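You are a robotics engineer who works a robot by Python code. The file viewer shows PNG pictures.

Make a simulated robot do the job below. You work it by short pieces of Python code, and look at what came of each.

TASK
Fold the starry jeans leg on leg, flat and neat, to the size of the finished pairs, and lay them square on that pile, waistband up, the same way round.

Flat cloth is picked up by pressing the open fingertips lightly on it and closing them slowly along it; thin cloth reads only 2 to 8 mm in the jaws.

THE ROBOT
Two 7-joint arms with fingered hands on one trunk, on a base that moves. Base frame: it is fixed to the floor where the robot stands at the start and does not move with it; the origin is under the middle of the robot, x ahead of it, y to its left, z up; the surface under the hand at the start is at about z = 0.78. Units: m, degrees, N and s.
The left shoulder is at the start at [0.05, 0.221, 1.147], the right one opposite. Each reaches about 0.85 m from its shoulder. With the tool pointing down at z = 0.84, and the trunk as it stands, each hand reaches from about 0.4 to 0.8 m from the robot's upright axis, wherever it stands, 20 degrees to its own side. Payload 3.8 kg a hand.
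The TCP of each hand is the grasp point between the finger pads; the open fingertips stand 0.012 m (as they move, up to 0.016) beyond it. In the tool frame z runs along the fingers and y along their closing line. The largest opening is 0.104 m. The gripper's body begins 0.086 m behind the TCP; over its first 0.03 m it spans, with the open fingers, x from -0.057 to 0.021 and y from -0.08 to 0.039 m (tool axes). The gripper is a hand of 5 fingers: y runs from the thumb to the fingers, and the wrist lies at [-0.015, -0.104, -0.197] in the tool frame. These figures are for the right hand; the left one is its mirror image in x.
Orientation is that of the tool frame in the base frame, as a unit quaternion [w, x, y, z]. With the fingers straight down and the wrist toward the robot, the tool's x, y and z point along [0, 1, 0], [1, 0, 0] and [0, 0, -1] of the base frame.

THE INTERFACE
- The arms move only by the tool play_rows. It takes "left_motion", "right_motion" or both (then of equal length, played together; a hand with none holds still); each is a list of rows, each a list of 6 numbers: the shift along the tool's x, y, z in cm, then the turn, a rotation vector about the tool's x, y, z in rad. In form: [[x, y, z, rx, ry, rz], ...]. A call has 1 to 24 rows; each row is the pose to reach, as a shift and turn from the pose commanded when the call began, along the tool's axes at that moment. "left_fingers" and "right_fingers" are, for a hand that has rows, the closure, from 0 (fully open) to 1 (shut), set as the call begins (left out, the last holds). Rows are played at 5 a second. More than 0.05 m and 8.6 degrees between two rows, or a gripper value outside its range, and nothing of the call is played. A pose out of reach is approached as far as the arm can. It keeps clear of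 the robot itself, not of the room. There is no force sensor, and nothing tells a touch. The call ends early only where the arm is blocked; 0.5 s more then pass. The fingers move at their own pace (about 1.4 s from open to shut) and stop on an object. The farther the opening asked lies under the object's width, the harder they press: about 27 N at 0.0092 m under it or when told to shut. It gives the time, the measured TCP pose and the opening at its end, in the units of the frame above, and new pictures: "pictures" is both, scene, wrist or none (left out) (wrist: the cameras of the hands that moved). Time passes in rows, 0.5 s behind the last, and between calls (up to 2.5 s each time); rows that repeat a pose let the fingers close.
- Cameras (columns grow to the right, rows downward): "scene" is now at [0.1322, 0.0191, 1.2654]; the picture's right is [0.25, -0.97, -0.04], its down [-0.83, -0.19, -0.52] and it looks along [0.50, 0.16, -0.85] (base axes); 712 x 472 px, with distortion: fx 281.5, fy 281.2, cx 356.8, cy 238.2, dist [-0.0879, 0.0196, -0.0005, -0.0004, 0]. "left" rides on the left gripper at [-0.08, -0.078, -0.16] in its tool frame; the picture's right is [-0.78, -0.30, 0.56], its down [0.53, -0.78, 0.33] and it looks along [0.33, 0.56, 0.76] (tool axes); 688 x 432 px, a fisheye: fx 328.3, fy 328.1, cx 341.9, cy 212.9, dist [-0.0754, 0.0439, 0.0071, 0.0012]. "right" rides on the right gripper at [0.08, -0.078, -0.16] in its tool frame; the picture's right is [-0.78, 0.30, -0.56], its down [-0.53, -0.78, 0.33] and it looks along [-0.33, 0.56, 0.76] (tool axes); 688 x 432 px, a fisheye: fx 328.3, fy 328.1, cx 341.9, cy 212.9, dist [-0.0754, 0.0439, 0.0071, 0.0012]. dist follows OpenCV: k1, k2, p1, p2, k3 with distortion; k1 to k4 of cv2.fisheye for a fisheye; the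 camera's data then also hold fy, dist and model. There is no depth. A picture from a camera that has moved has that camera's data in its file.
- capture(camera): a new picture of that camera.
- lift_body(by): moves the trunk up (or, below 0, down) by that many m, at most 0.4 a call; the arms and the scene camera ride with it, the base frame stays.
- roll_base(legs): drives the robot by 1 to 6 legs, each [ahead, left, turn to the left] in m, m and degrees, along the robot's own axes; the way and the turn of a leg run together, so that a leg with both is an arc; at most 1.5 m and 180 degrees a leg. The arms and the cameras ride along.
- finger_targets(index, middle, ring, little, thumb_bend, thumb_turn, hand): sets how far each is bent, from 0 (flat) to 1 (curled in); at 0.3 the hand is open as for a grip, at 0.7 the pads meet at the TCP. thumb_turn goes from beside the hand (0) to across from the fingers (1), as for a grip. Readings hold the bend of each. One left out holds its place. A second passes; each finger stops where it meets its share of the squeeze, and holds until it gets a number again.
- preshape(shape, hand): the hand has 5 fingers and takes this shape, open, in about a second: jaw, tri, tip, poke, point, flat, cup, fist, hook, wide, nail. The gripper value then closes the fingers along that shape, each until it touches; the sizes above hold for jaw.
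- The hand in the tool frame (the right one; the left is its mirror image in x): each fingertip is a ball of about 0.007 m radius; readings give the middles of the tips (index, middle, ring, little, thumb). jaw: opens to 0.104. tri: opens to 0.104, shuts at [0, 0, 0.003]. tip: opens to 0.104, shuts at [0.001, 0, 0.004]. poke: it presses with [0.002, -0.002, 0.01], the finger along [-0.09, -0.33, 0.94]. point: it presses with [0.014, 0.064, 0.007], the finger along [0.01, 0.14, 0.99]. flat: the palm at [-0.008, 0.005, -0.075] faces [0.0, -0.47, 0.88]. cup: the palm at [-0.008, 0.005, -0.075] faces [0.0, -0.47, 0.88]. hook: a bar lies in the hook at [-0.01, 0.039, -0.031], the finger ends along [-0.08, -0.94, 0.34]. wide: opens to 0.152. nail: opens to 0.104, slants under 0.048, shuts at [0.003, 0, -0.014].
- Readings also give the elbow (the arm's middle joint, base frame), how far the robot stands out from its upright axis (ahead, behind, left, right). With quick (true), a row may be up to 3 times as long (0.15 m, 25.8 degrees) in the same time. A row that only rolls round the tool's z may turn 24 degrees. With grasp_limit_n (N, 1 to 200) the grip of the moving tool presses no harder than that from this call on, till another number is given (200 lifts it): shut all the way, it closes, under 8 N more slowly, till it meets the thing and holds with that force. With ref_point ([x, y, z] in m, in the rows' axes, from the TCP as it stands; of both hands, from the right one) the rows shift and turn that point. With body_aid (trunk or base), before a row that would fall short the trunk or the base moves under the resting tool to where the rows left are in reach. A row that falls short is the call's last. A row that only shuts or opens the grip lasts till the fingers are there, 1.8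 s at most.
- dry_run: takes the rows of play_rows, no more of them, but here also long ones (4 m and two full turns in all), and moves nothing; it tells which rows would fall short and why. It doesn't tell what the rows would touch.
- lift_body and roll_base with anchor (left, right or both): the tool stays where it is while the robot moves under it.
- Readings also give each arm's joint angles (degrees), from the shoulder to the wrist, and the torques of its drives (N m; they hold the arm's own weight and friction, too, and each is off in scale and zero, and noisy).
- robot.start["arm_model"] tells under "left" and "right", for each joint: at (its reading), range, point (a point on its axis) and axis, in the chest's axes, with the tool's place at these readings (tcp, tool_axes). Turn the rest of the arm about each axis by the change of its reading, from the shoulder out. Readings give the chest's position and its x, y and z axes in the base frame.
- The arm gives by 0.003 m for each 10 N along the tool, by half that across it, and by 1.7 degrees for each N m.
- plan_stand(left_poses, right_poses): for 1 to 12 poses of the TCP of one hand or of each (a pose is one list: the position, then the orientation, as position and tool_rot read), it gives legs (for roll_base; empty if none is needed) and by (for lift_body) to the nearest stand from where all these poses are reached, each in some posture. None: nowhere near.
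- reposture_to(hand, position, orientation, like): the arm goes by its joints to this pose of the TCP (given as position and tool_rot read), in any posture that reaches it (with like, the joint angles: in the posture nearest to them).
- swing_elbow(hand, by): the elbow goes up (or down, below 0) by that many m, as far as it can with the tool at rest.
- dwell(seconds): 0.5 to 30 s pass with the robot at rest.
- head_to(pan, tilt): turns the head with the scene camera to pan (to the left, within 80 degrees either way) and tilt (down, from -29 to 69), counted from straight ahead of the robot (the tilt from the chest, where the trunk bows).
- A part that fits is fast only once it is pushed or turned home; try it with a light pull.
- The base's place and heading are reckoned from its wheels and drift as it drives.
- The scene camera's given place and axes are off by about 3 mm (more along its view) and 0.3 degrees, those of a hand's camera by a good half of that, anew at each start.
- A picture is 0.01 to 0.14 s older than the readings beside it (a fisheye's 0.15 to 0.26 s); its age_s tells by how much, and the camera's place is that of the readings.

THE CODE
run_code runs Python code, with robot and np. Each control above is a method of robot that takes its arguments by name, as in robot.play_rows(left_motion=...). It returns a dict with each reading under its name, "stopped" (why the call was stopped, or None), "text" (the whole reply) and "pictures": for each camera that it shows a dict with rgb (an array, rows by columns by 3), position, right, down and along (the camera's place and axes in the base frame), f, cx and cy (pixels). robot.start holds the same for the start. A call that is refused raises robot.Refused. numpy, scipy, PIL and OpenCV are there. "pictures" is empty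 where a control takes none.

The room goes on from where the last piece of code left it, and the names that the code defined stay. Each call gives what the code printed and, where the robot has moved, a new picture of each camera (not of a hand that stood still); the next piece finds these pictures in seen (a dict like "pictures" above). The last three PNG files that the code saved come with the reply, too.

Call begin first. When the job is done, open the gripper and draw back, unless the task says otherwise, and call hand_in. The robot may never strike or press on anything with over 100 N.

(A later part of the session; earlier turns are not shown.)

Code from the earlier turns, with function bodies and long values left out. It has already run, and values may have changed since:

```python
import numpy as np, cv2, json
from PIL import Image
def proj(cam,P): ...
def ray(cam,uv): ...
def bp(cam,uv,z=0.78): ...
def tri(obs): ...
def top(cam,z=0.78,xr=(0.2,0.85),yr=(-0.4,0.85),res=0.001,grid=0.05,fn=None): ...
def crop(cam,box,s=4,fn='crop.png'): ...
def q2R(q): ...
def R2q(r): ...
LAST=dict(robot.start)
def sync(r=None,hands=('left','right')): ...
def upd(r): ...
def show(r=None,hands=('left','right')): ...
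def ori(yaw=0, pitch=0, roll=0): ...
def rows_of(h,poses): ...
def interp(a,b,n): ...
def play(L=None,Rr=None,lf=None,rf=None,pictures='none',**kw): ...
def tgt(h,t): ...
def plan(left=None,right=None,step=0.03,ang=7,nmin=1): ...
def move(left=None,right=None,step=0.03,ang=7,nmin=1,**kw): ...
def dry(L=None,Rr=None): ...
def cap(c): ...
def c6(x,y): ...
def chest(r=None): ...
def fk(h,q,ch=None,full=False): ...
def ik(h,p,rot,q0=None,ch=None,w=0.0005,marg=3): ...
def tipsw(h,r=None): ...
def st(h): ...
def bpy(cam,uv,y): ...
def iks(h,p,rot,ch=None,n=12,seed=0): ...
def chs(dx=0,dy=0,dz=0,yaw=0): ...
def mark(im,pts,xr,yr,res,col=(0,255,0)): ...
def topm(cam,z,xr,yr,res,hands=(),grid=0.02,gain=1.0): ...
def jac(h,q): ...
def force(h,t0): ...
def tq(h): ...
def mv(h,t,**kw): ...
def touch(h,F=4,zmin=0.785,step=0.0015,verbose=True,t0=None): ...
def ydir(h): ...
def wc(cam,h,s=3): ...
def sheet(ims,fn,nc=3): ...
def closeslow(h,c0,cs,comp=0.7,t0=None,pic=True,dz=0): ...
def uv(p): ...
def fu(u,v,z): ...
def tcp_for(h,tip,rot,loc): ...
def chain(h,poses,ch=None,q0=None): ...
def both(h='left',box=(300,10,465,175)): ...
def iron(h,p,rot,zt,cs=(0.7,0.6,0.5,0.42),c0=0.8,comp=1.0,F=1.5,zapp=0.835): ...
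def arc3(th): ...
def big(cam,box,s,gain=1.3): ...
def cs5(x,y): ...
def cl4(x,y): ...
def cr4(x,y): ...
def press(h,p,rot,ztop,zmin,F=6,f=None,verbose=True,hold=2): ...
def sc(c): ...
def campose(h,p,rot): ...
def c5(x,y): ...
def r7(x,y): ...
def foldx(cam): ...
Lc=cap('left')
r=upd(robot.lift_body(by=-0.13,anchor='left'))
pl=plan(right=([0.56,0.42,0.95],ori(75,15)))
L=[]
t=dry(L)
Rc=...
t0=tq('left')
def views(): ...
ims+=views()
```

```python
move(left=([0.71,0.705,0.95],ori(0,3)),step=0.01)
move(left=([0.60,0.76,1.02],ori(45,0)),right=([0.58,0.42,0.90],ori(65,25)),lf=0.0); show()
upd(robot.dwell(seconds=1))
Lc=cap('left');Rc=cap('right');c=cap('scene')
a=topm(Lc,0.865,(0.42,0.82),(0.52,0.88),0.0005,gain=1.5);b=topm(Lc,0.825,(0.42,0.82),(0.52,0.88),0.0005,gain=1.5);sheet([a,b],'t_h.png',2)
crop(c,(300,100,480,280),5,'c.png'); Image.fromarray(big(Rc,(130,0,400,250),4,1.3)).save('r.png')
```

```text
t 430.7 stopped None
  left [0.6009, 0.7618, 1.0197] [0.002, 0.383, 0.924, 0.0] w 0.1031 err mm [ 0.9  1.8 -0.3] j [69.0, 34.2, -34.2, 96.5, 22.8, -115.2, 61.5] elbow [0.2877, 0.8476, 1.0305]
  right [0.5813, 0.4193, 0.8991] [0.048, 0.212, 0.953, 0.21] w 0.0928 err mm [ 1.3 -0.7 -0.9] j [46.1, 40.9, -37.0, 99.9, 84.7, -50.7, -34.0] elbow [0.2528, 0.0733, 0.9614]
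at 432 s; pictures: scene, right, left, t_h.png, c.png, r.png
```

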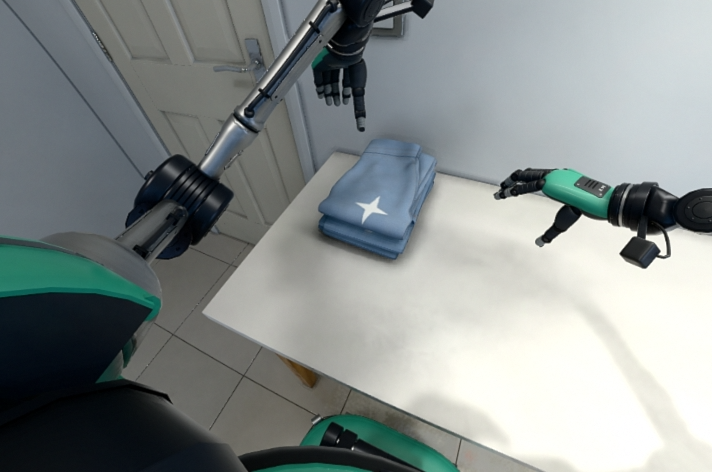

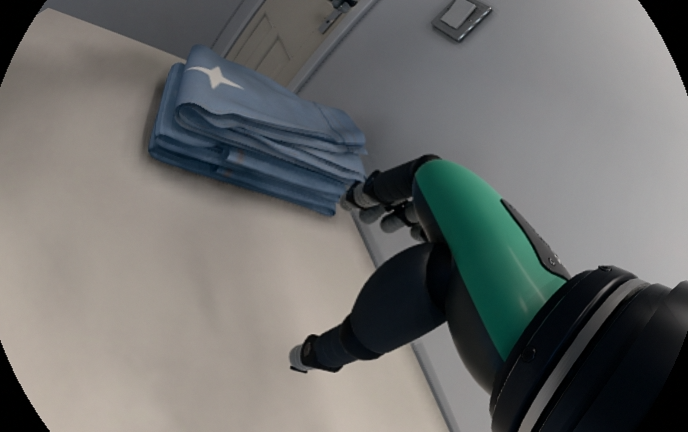

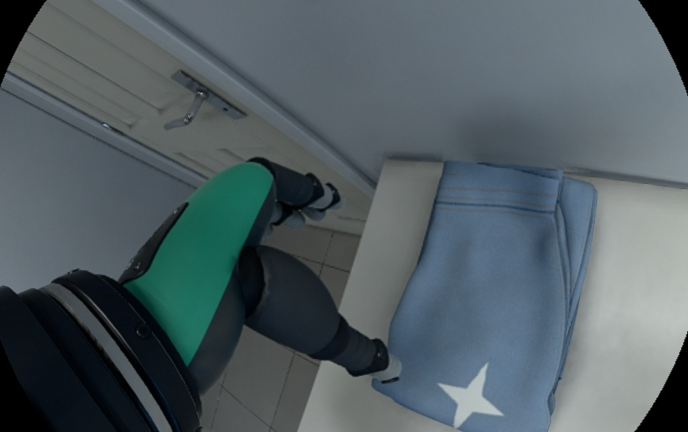

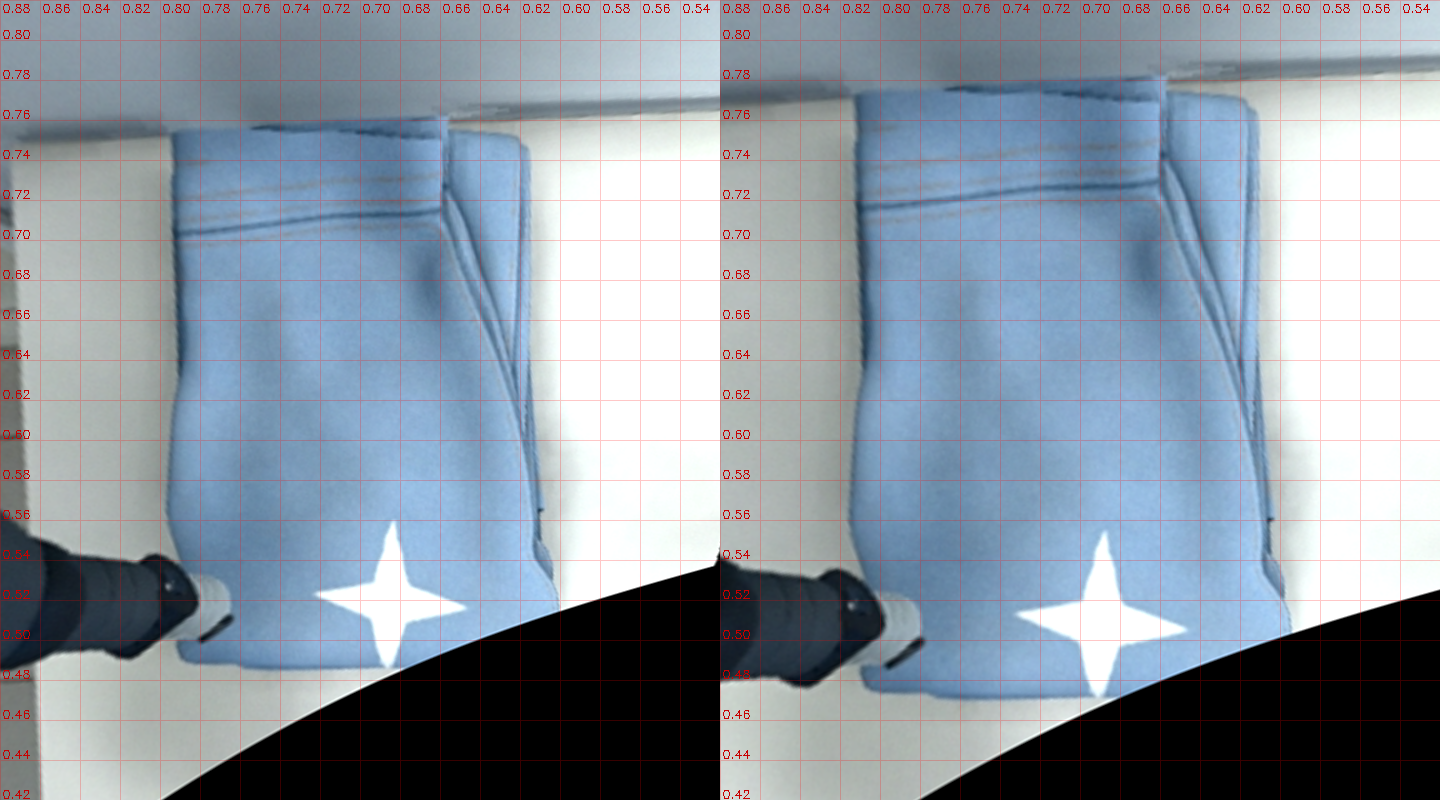

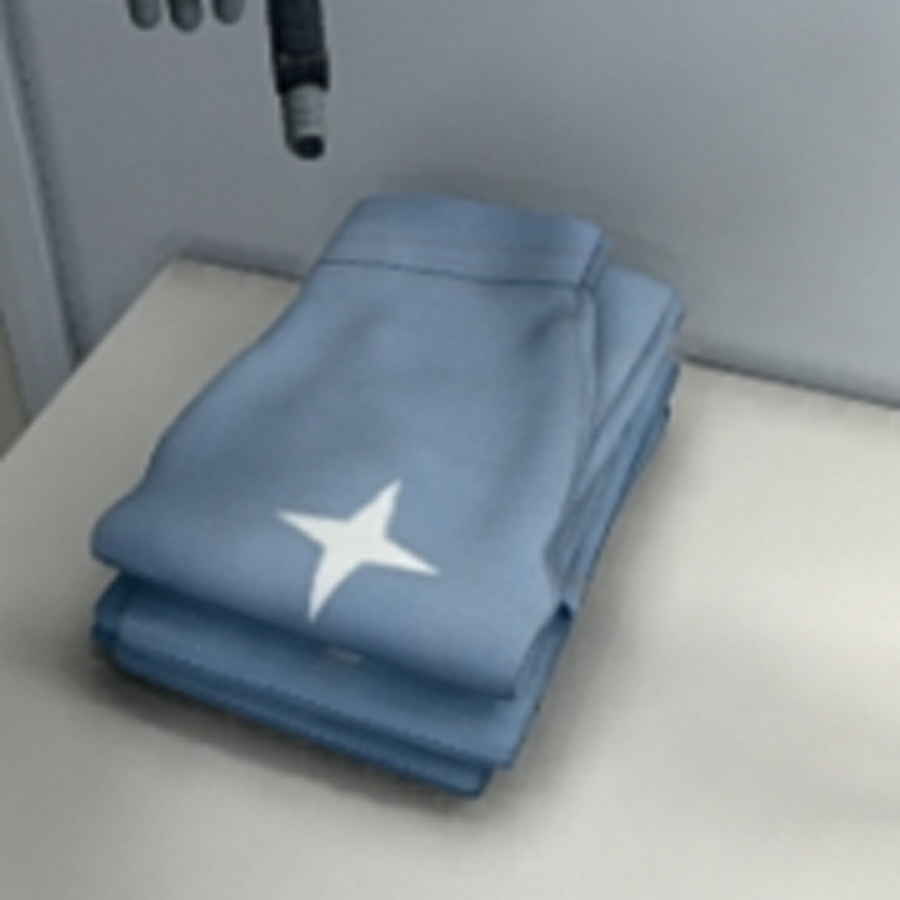

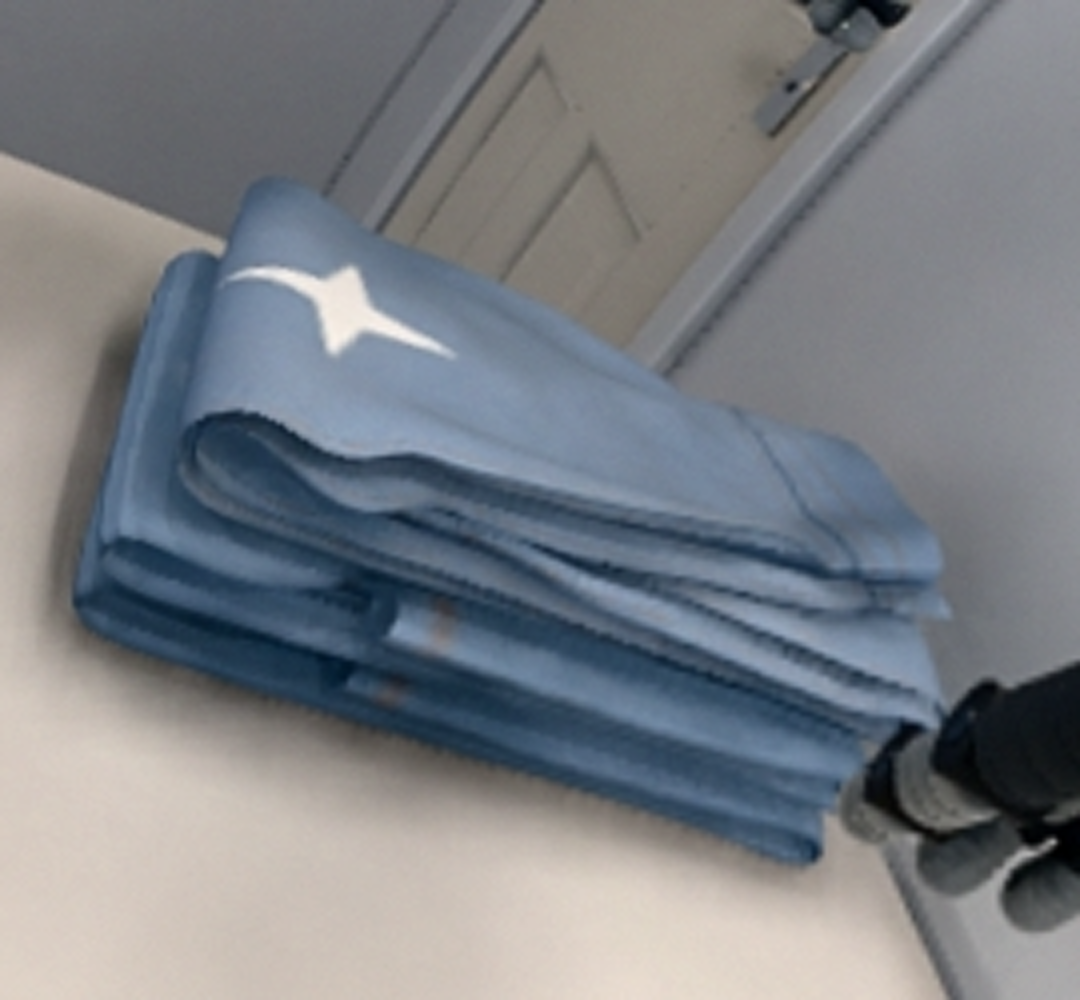

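```python
move(left=([0.48,0.715,0.93],ori(2,-8)),lf=0.7)
print(np.round(tipsw('left'),3).tolist())
for y in (0.695,0.65,0.74,0.612,0.765):
    press('left',[0.479,y],ori(2,-8),0.89,0.843,F=5)
move(left=([0.50,0.72,0.97],ori(2,-4)))
Rc=cap('right');c=cap('scene')
Image.fromarray(big(Rc,(130,0,400,250),4,1.3)).save('r.png')
```

```text
[[0.502, 0.709, 0.923], [0.502, 0.727, 0.922], [0.503, 0.742, 0.927], [0.506, 0.759, 0.938], [0.457, 0.714, 0.93]]
left [0.479 0.695] cmd z 0.849 tips z [0.851 0.851 0.854 0.865 0.856] F [ 1.3 -1.3 14.1]
left [0.479 0.65 ] cmd z 0.849 tips z [0.85  0.852 0.855 0.867 0.858] F [ 4.1 -1.6 13.3]
left [0.479 0.74 ] cmd z 0.849 tips z [0.851 0.853 0.855 0.866 0.858] F [ 2.9 -1.7 13. ]
left [0.479 0.612] cmd z 0.849 tips z [0.85  0.852 0.854 0.865 0.857] F [ 4.3 -0.8 10.7]
left [0.479 0.765] cmd z 0.849 tips z [0.851 0.85  0.854 0.865 0.856] F [ 2.7 -2.5 11.1]
at 462 s; pictures: scene, left, r.png
```

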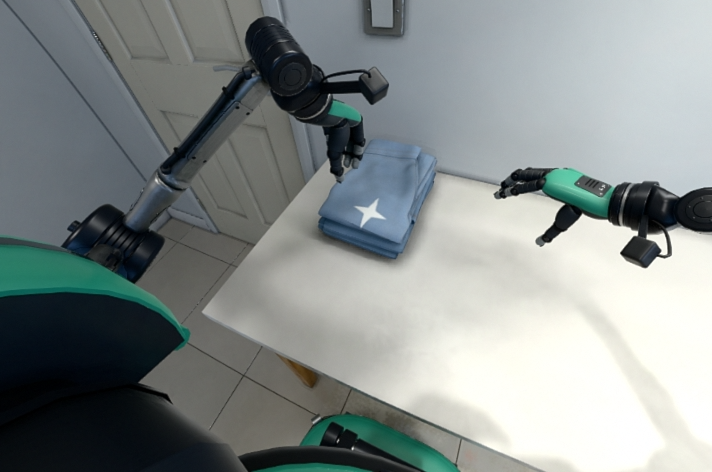

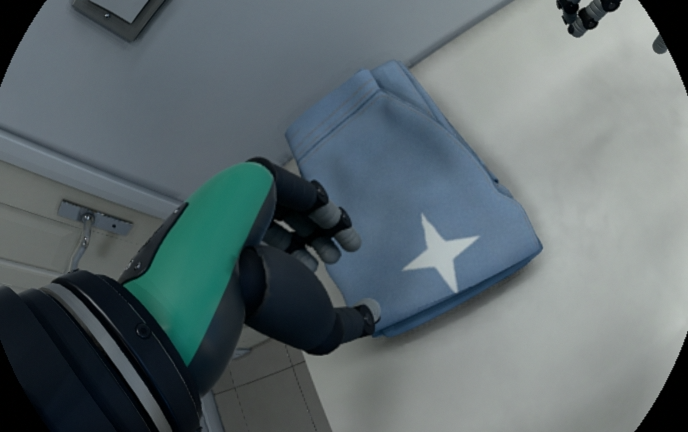

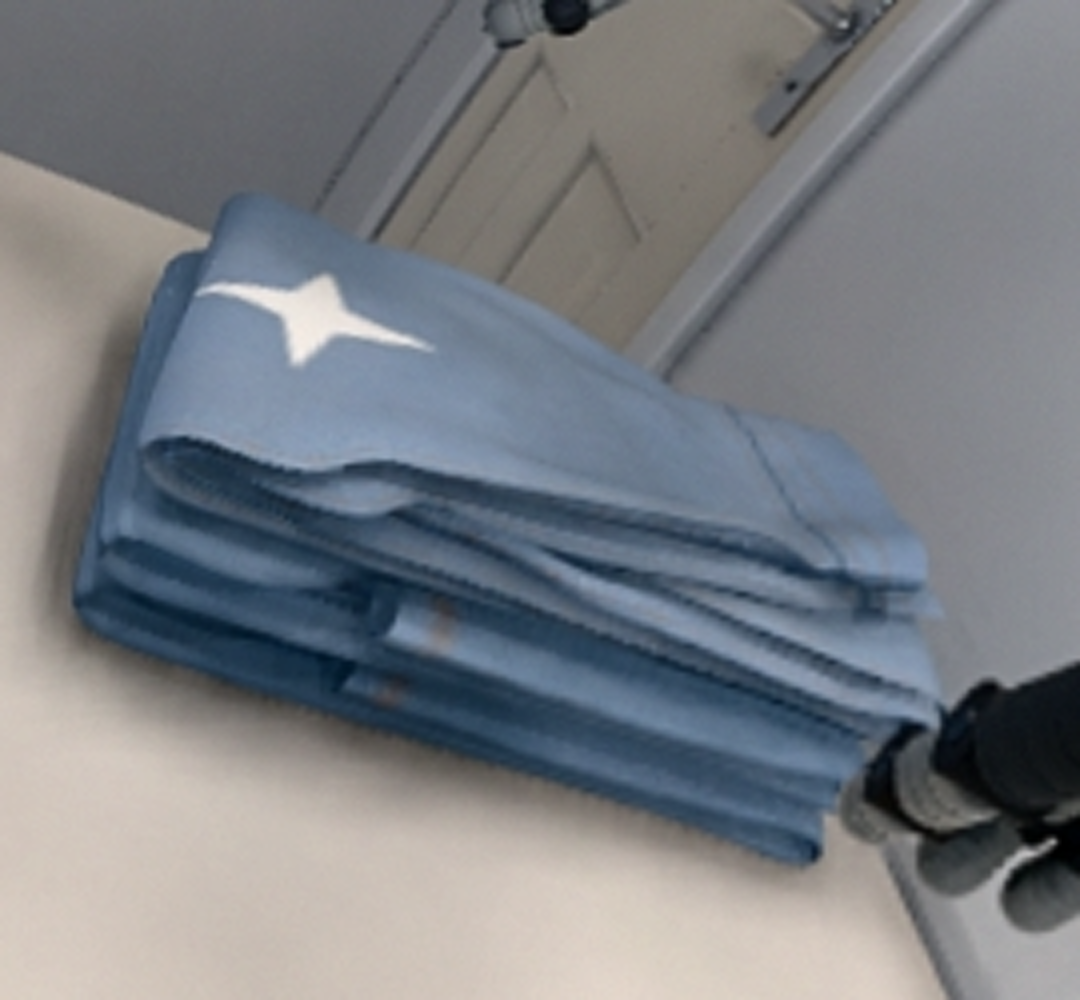

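```python
move(left=([0.70,0.70,0.93],ori(2,0)),lf=0.7)
for y in (0.705,0.745,0.772,0.668):
    press('left',[0.712,y],ori(2,0),0.905,0.859,F=5)
press('left',[0.715,0.622],ori(2,-3),0.90,0.852,F=5)
move(left=([0.56,0.74,1.0],ori(30,0)))
Rc=cap('right');c=cap('scene')
Image.fromarray(big(Rc,(130,0,400,250),4,1.3)).save('r.png');crop(c,(300,100,480,280),5,'c.png');
```

```text
left [0.712 0.705] cmd z 0.859 tips z [0.861 0.862 0.866 0.877 0.862] F [ 4.5 -0.6  4.2]
left [0.712 0.745] cmd z 0.859 tips z [0.86  0.86  0.864 0.876 0.86 ] F [ 3.1 -0.4  4.8]
left [0.712 0.772] cmd z 0.859 tips z [0.857 0.856 0.86  0.872 0.856] F [-1.2  0.1  2.1]
left [0.712 0.668] cmd z 0.859 tips z [0.861 0.86  0.864 0.877 0.862] F [ 3.6 -1.6  4.9]
left [0.715 0.622] cmd z 0.852 tips z [0.852 0.852 0.855 0.868 0.855] F [1.8 0.3 4.7]
at 499 s; pictures: scene, left, r.png, c.png
```

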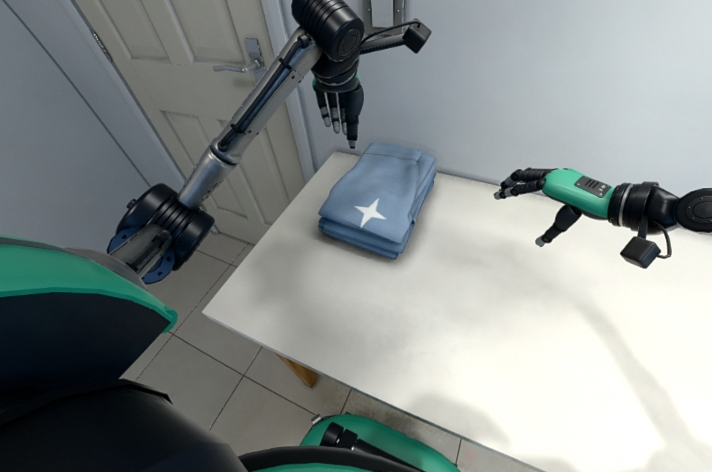

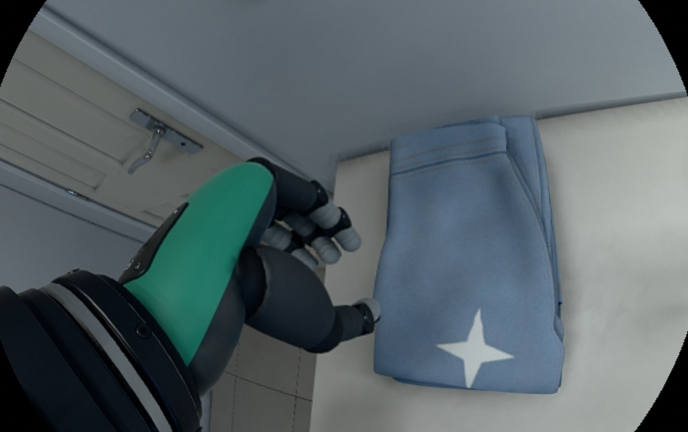

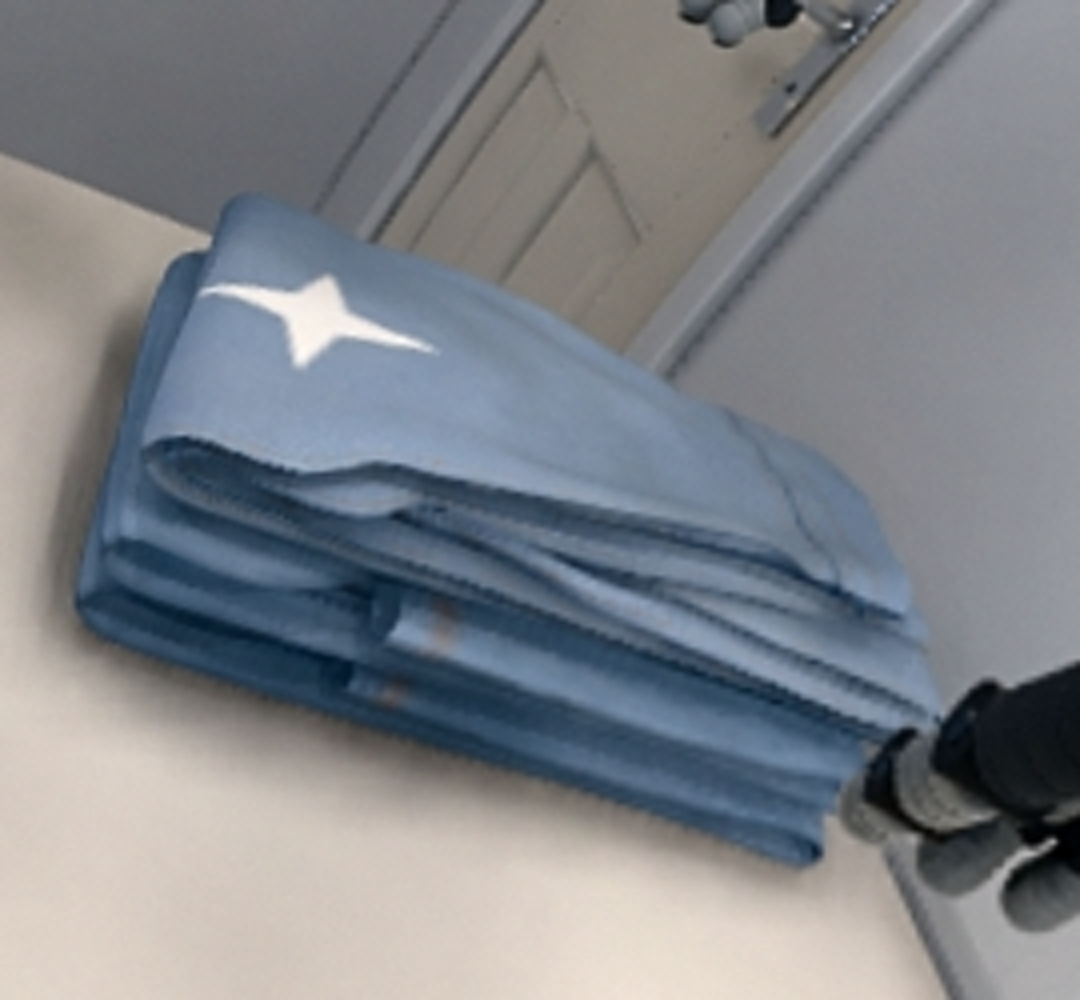

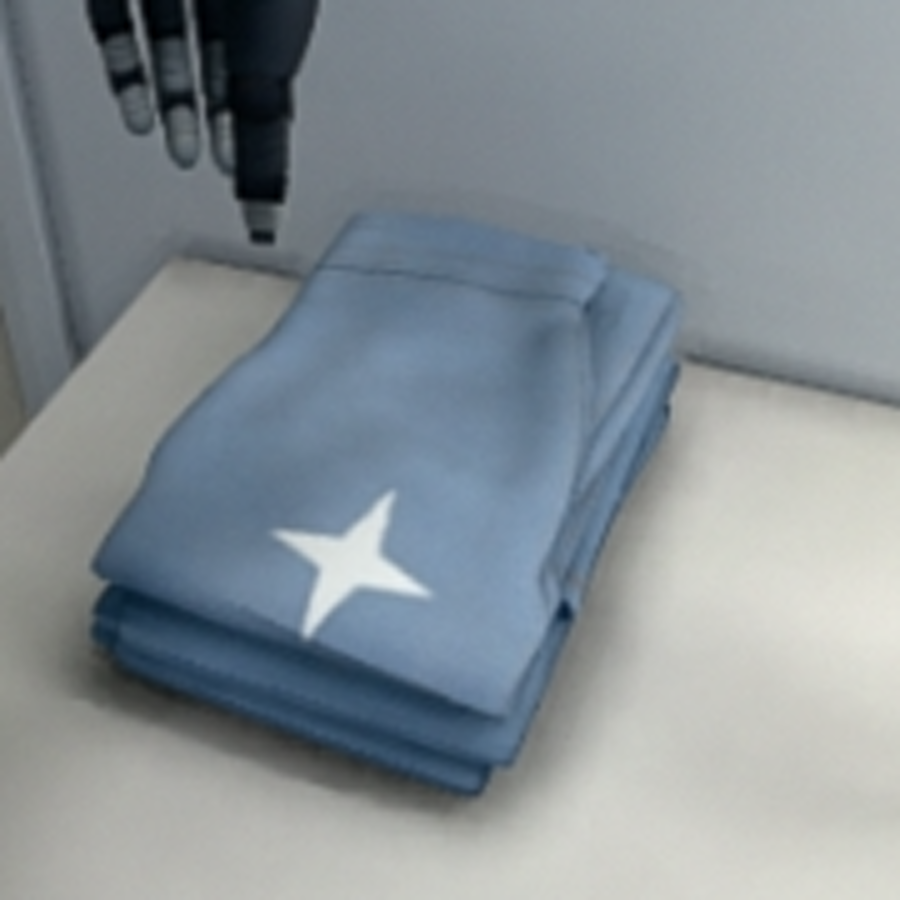

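```python
Lc=cap('left')
def c5(x,y): return (300+x/5-0.4,100+y/5-0.4)
def r4(x,y): return (130+x/4-0.37,y/4-0.37)
for k,o in [('star far tip',[(c,c5(392,490)),(Rc,r4(440,352)),(Lc,(479,309))]),('star right',[(c,c5(432,596)),(Rc,r4(299,367)),(Lc,(515,355))]),('star left',[(c,c5(271,531)),(Rc,r4(331,273)),(Lc,(436,346))]),('fold R',[(c,c5(503,715)),(Rc,r4(143,455)),(Lc,(557,392))]),('fold L',[(c,c5(92,570)),(Rc,r4(225,205)),(Lc,(374,372))]),('wb R',[(c,c5(592,255)),(Rc,r4(905,610)),(Lc,(502,125))]),('wb seam R',[(c,c5(580,303)),(Rc,r4(840,590)),(Lc,(505,152))]),('wb L',[(c,c5(356,215)),(Lc,(393,139))]),('hemfold R',[(c,c5(680,290)),(Rc,r4(935,725)),(Lc,(530,115))])]:
    p,e=tri(o);print(k,np.round(p,3),np.round(e,4))
a=topm(Lc,0.858,(0.42,0.82),(0.52,0.88),0.0005,gain=1.5);Image.fromarray(a).save('t_h.png')
pl=plan(left=([0.60,0.90,0.93],ori(-70,20))); t=dry(*pl); print(t)
```

```text
star far tip [0.553 0.685 0.871] [0.0026 0.0023 0.0025]
star right [0.511 0.649 0.864] [0.0021 0.0016 0.001 ]
star left [0.517 0.724 0.865] [0.0024 0.0023 0.0024]
fold R [0.477 0.606 0.849] [0.0032 0.0027 0.0021]
fold L [0.48  0.792 0.847] [0.0035 0.0033 0.0027]
wb R [0.737 0.66  0.873] [0.0068 0.0033 0.0042]
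wb seam R [0.707 0.659 0.868] [0.0038 0.0023 0.0035]
wb L [0.741 0.79  0.87 ] [0.0009 0.0009]
hemfold R [0.755 0.624 0.855] [0.0036 0.003  0.0006]
every row is in reach
left fingertips at the last pose, as now bent (base frame): [[0.602, 0.877, 0.935], [0.618, 0.883, 0.935], [0.632, 0.889, 0.938], [0.647, 0.897, 0.95], [0.592, 0.92, 0.92]]
at 499 s; pictures: scene, t_h.png
```

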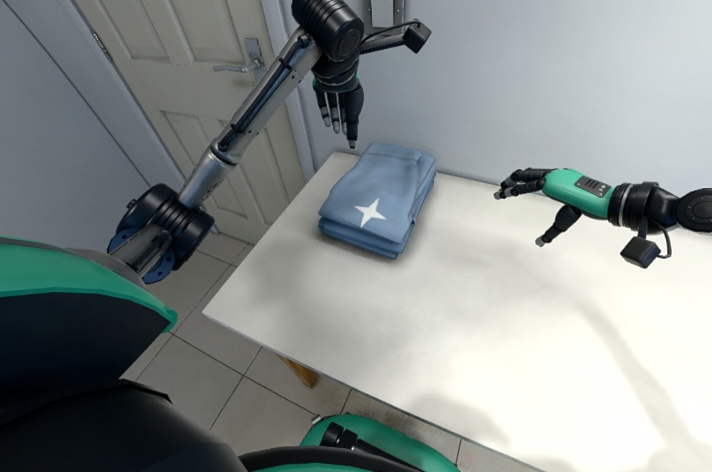

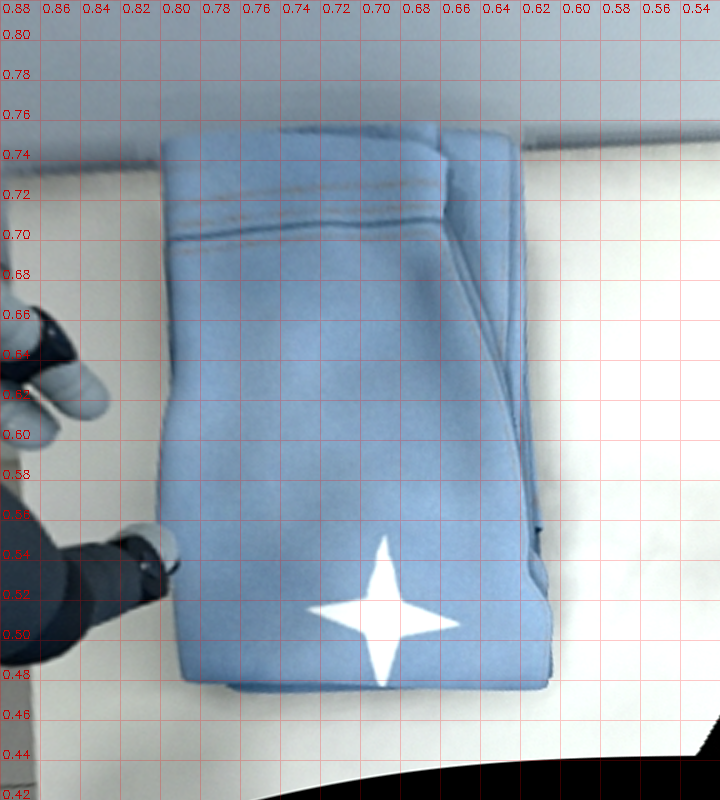

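```python
move(left=([0.58,0.86,0.98],ori(-30,10)))
play(*plan(left=([0.58,0.93,0.91],ori(-70,25))))
upd(robot.dwell(seconds=0.5)); show(hands=['left'])
Lc=cap('left'); Image.fromarray(big(Lc,(270,20,570,270),4,1.4)).save('l.png')
```

```text
t 503.6 stopped None
  left [0.5787, 0.9263, 0.913] [0.206, 0.96, 0.185, 0.039] w 0.0312 err mm [-1.3 -3.7  3. ] j [77.3, 41.8, -15.2, 18.3, 89.1, -103.5, -97.5] elbow [0.2742, 0.885, 1.0805]
at 504 s; pictures: scene, left, l.png
```

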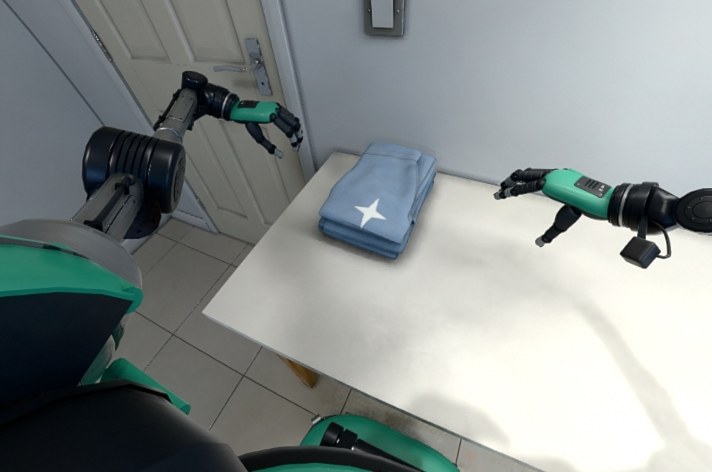

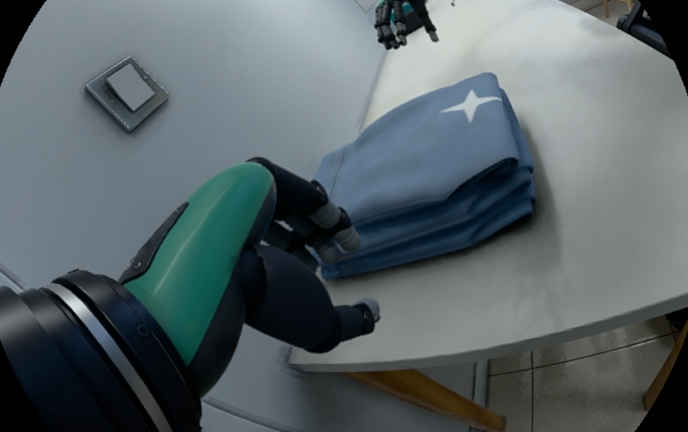

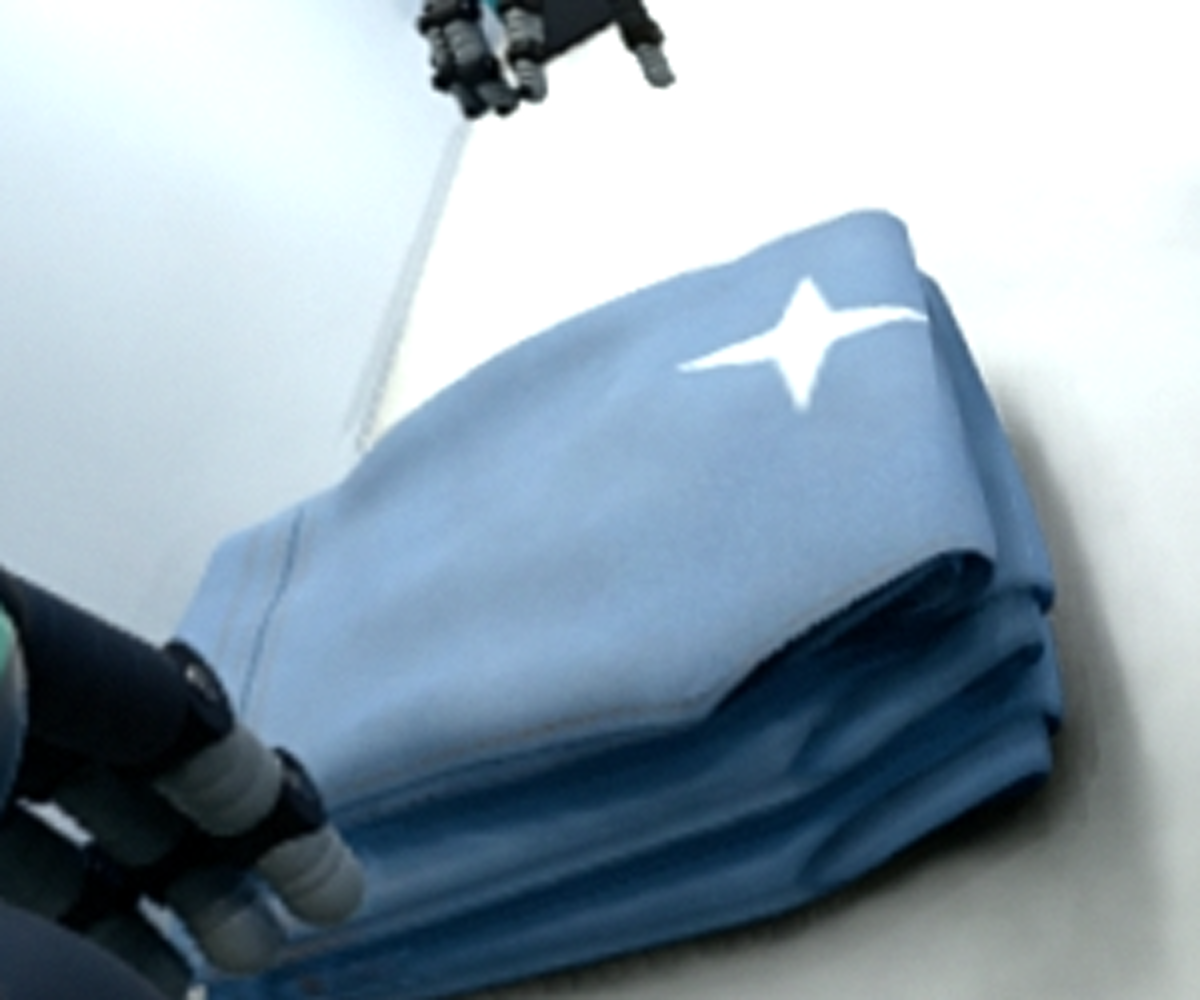

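```python
move(left=([0.58,0.86,0.97],ori(-30,10)))
move(left=([0.62,0.68,0.93],ori(2,0)),lf=0.45)
for p in ([0.61,0.642],[0.645,0.665],[0.575,0.635],[0.60,0.70],[0.64,0.755],[0.575,0.755]):
    press('left',p,ori(2,0),0.90,0.859,F=3)
move(left=([0.56,0.74,1.0],ori(30,0)),lf=0.0); upd(robot.dwell(seconds=1))
Rc=cap('right');c=cap('scene');Lc=cap('left')
Image.fromarray(big(Rc,(130,0,400,250),4,1.3)).save('r.png');crop(c,(300,100,480,280),5,'c.png');
a=topm(Lc,0.858,(0.42,0.82),(0.52,0.88),0.0005,gain=1.5);Image.fromarray(a).save('t_h.png')
```

```text
left [0.61  0.642] cmd z 0.859 tips z [0.859 0.859 0.863 0.876 0.86 ] F [ 2.2 -1.4  3.4]
left [0.645 0.665] cmd z 0.861 tips z [0.86  0.861 0.864 0.877 0.861] F [ 1.  -0.6  3.7]
left [0.575 0.635] cmd z 0.859 tips z [0.859 0.859 0.863 0.876 0.86 ] F [ 1.6 -0.8  3.1]
left [0.6 0.7] cmd z 0.859 tips z [0.86  0.859 0.864 0.876 0.861] F [ 2.3 -1.8  4. ]
left [0.64  0.755] cmd z 0.859 tips z [0.859 0.859 0.863 0.876 0.86 ] F [ 0.8 -0.5  2.8]
left [0.575 0.755] cmd z 0.859 tips z [0.858 0.859 0.862 0.875 0.86 ] F [ 0.2 -0.6  2.3]
at 549 s; pictures: scene, left, r.png, c.png, t_h.png
```

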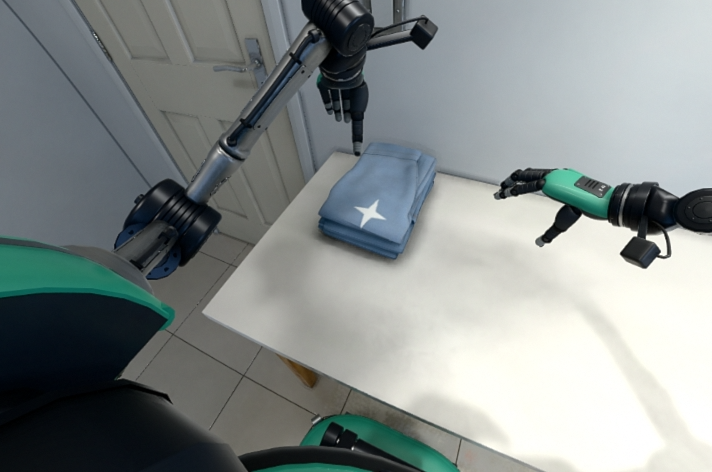

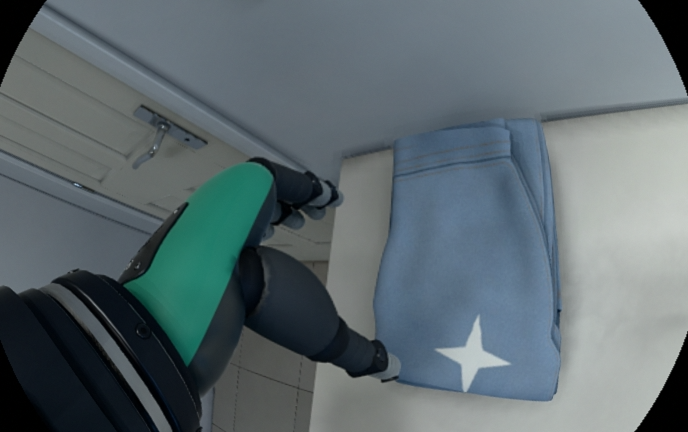

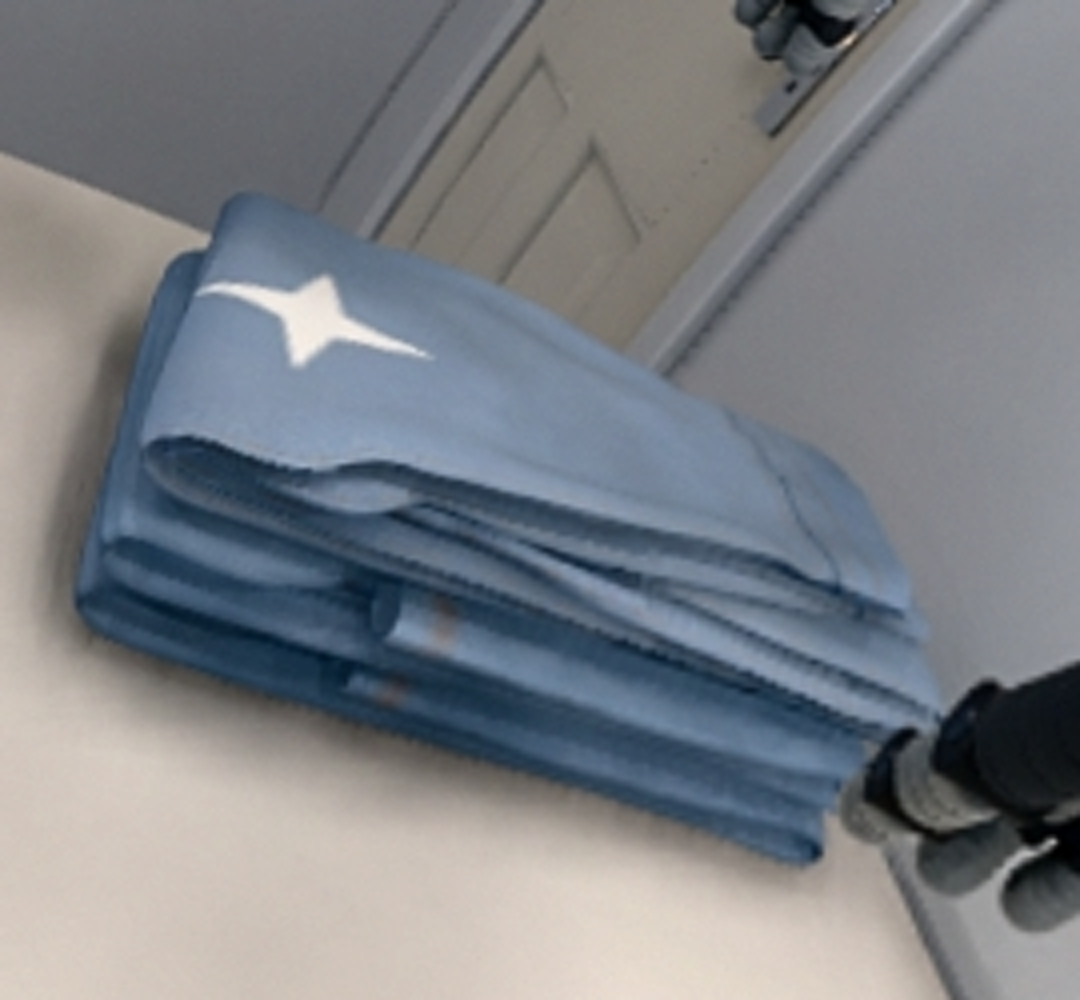

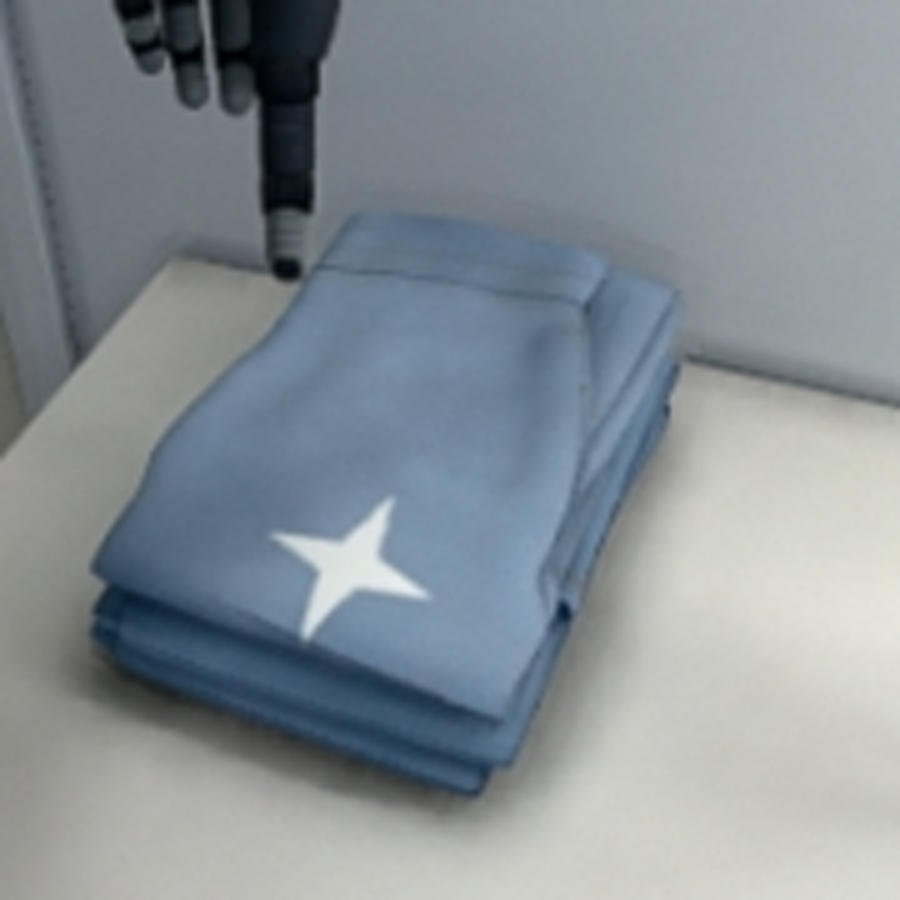

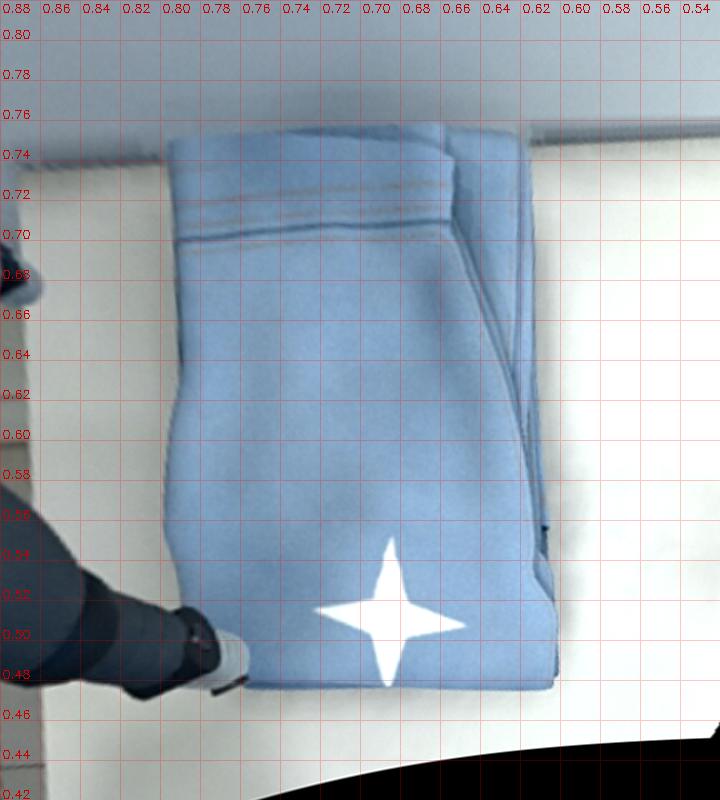

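```python
move(left=([0.42,0.80,1.03],ori(5,0)),right=([0.45,0.12,1.03],ori(10,5)),lf=0.0,rf=0.0)
upd(robot.roll_base(legs=[[-0.08,0,0]])); sync()
upd(robot.dwell(seconds=5)); show()
r=upd(robot.head_to(pan=-35,tilt=42)); Image.fromarray(r['pictures']['scene']['rgb']).save('right_side.png')
r=upd(robot.head_to(pan=8,tilt=42)); c=r['pictures']['scene']
```

```text
t 558.4 stopped None
  left [0.3428, 0.7881, 1.0342] [-0.006, 0.664, 0.748, 0.0] w 0.0989 err mm [-3.3 -1.8  0.3] j [20.7, 76.0, 14.3, 135.2, 70.8, -93.1, 43.3] elbow [0.0163, 0.9701, 1.0716]
  right [0.3693, 0.1178, 1.0281] [0.028, 0.642, 0.765, 0.034] w 0.1021 err mm [-1.9  0.  -0.3] j [46.4, 125.9, -33.7, 132.5, 104.7, -37.0, 17.9] elbow [-0.061, -0.0075, 1.2695]
at 562 s; pictures: scene, right, left, right_side.png
```

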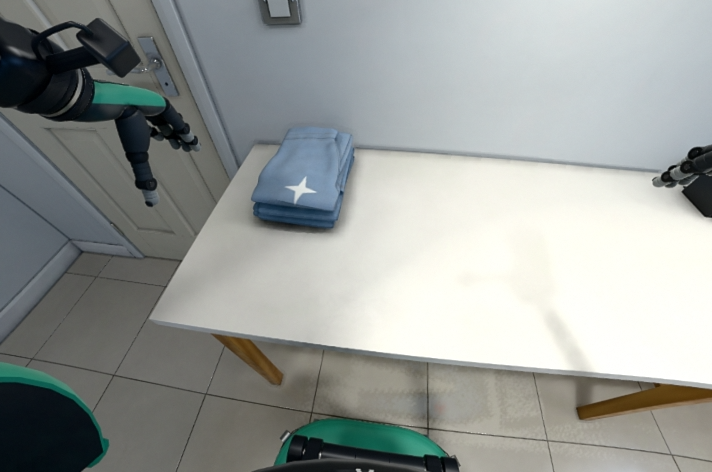

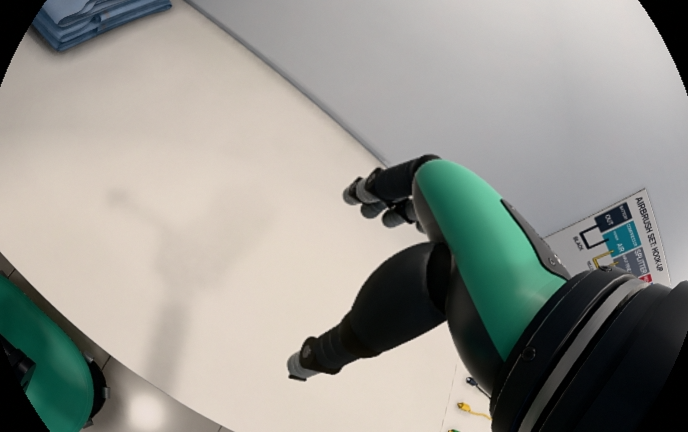

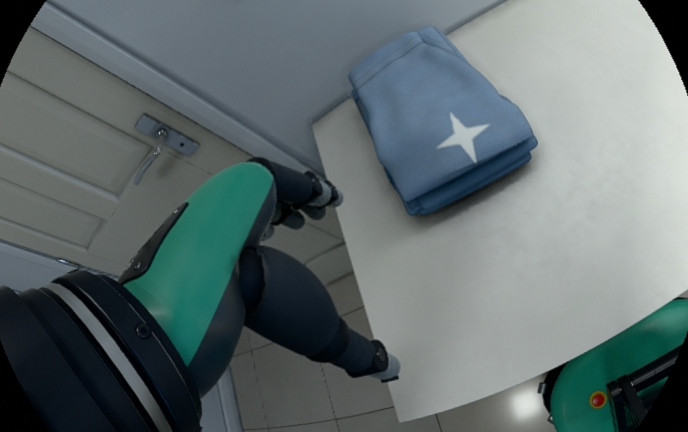

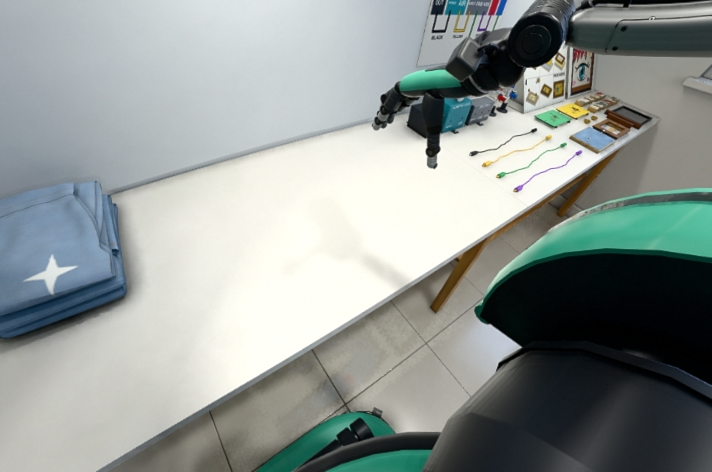

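Request:
hand_in()

```text
Handed in.
```

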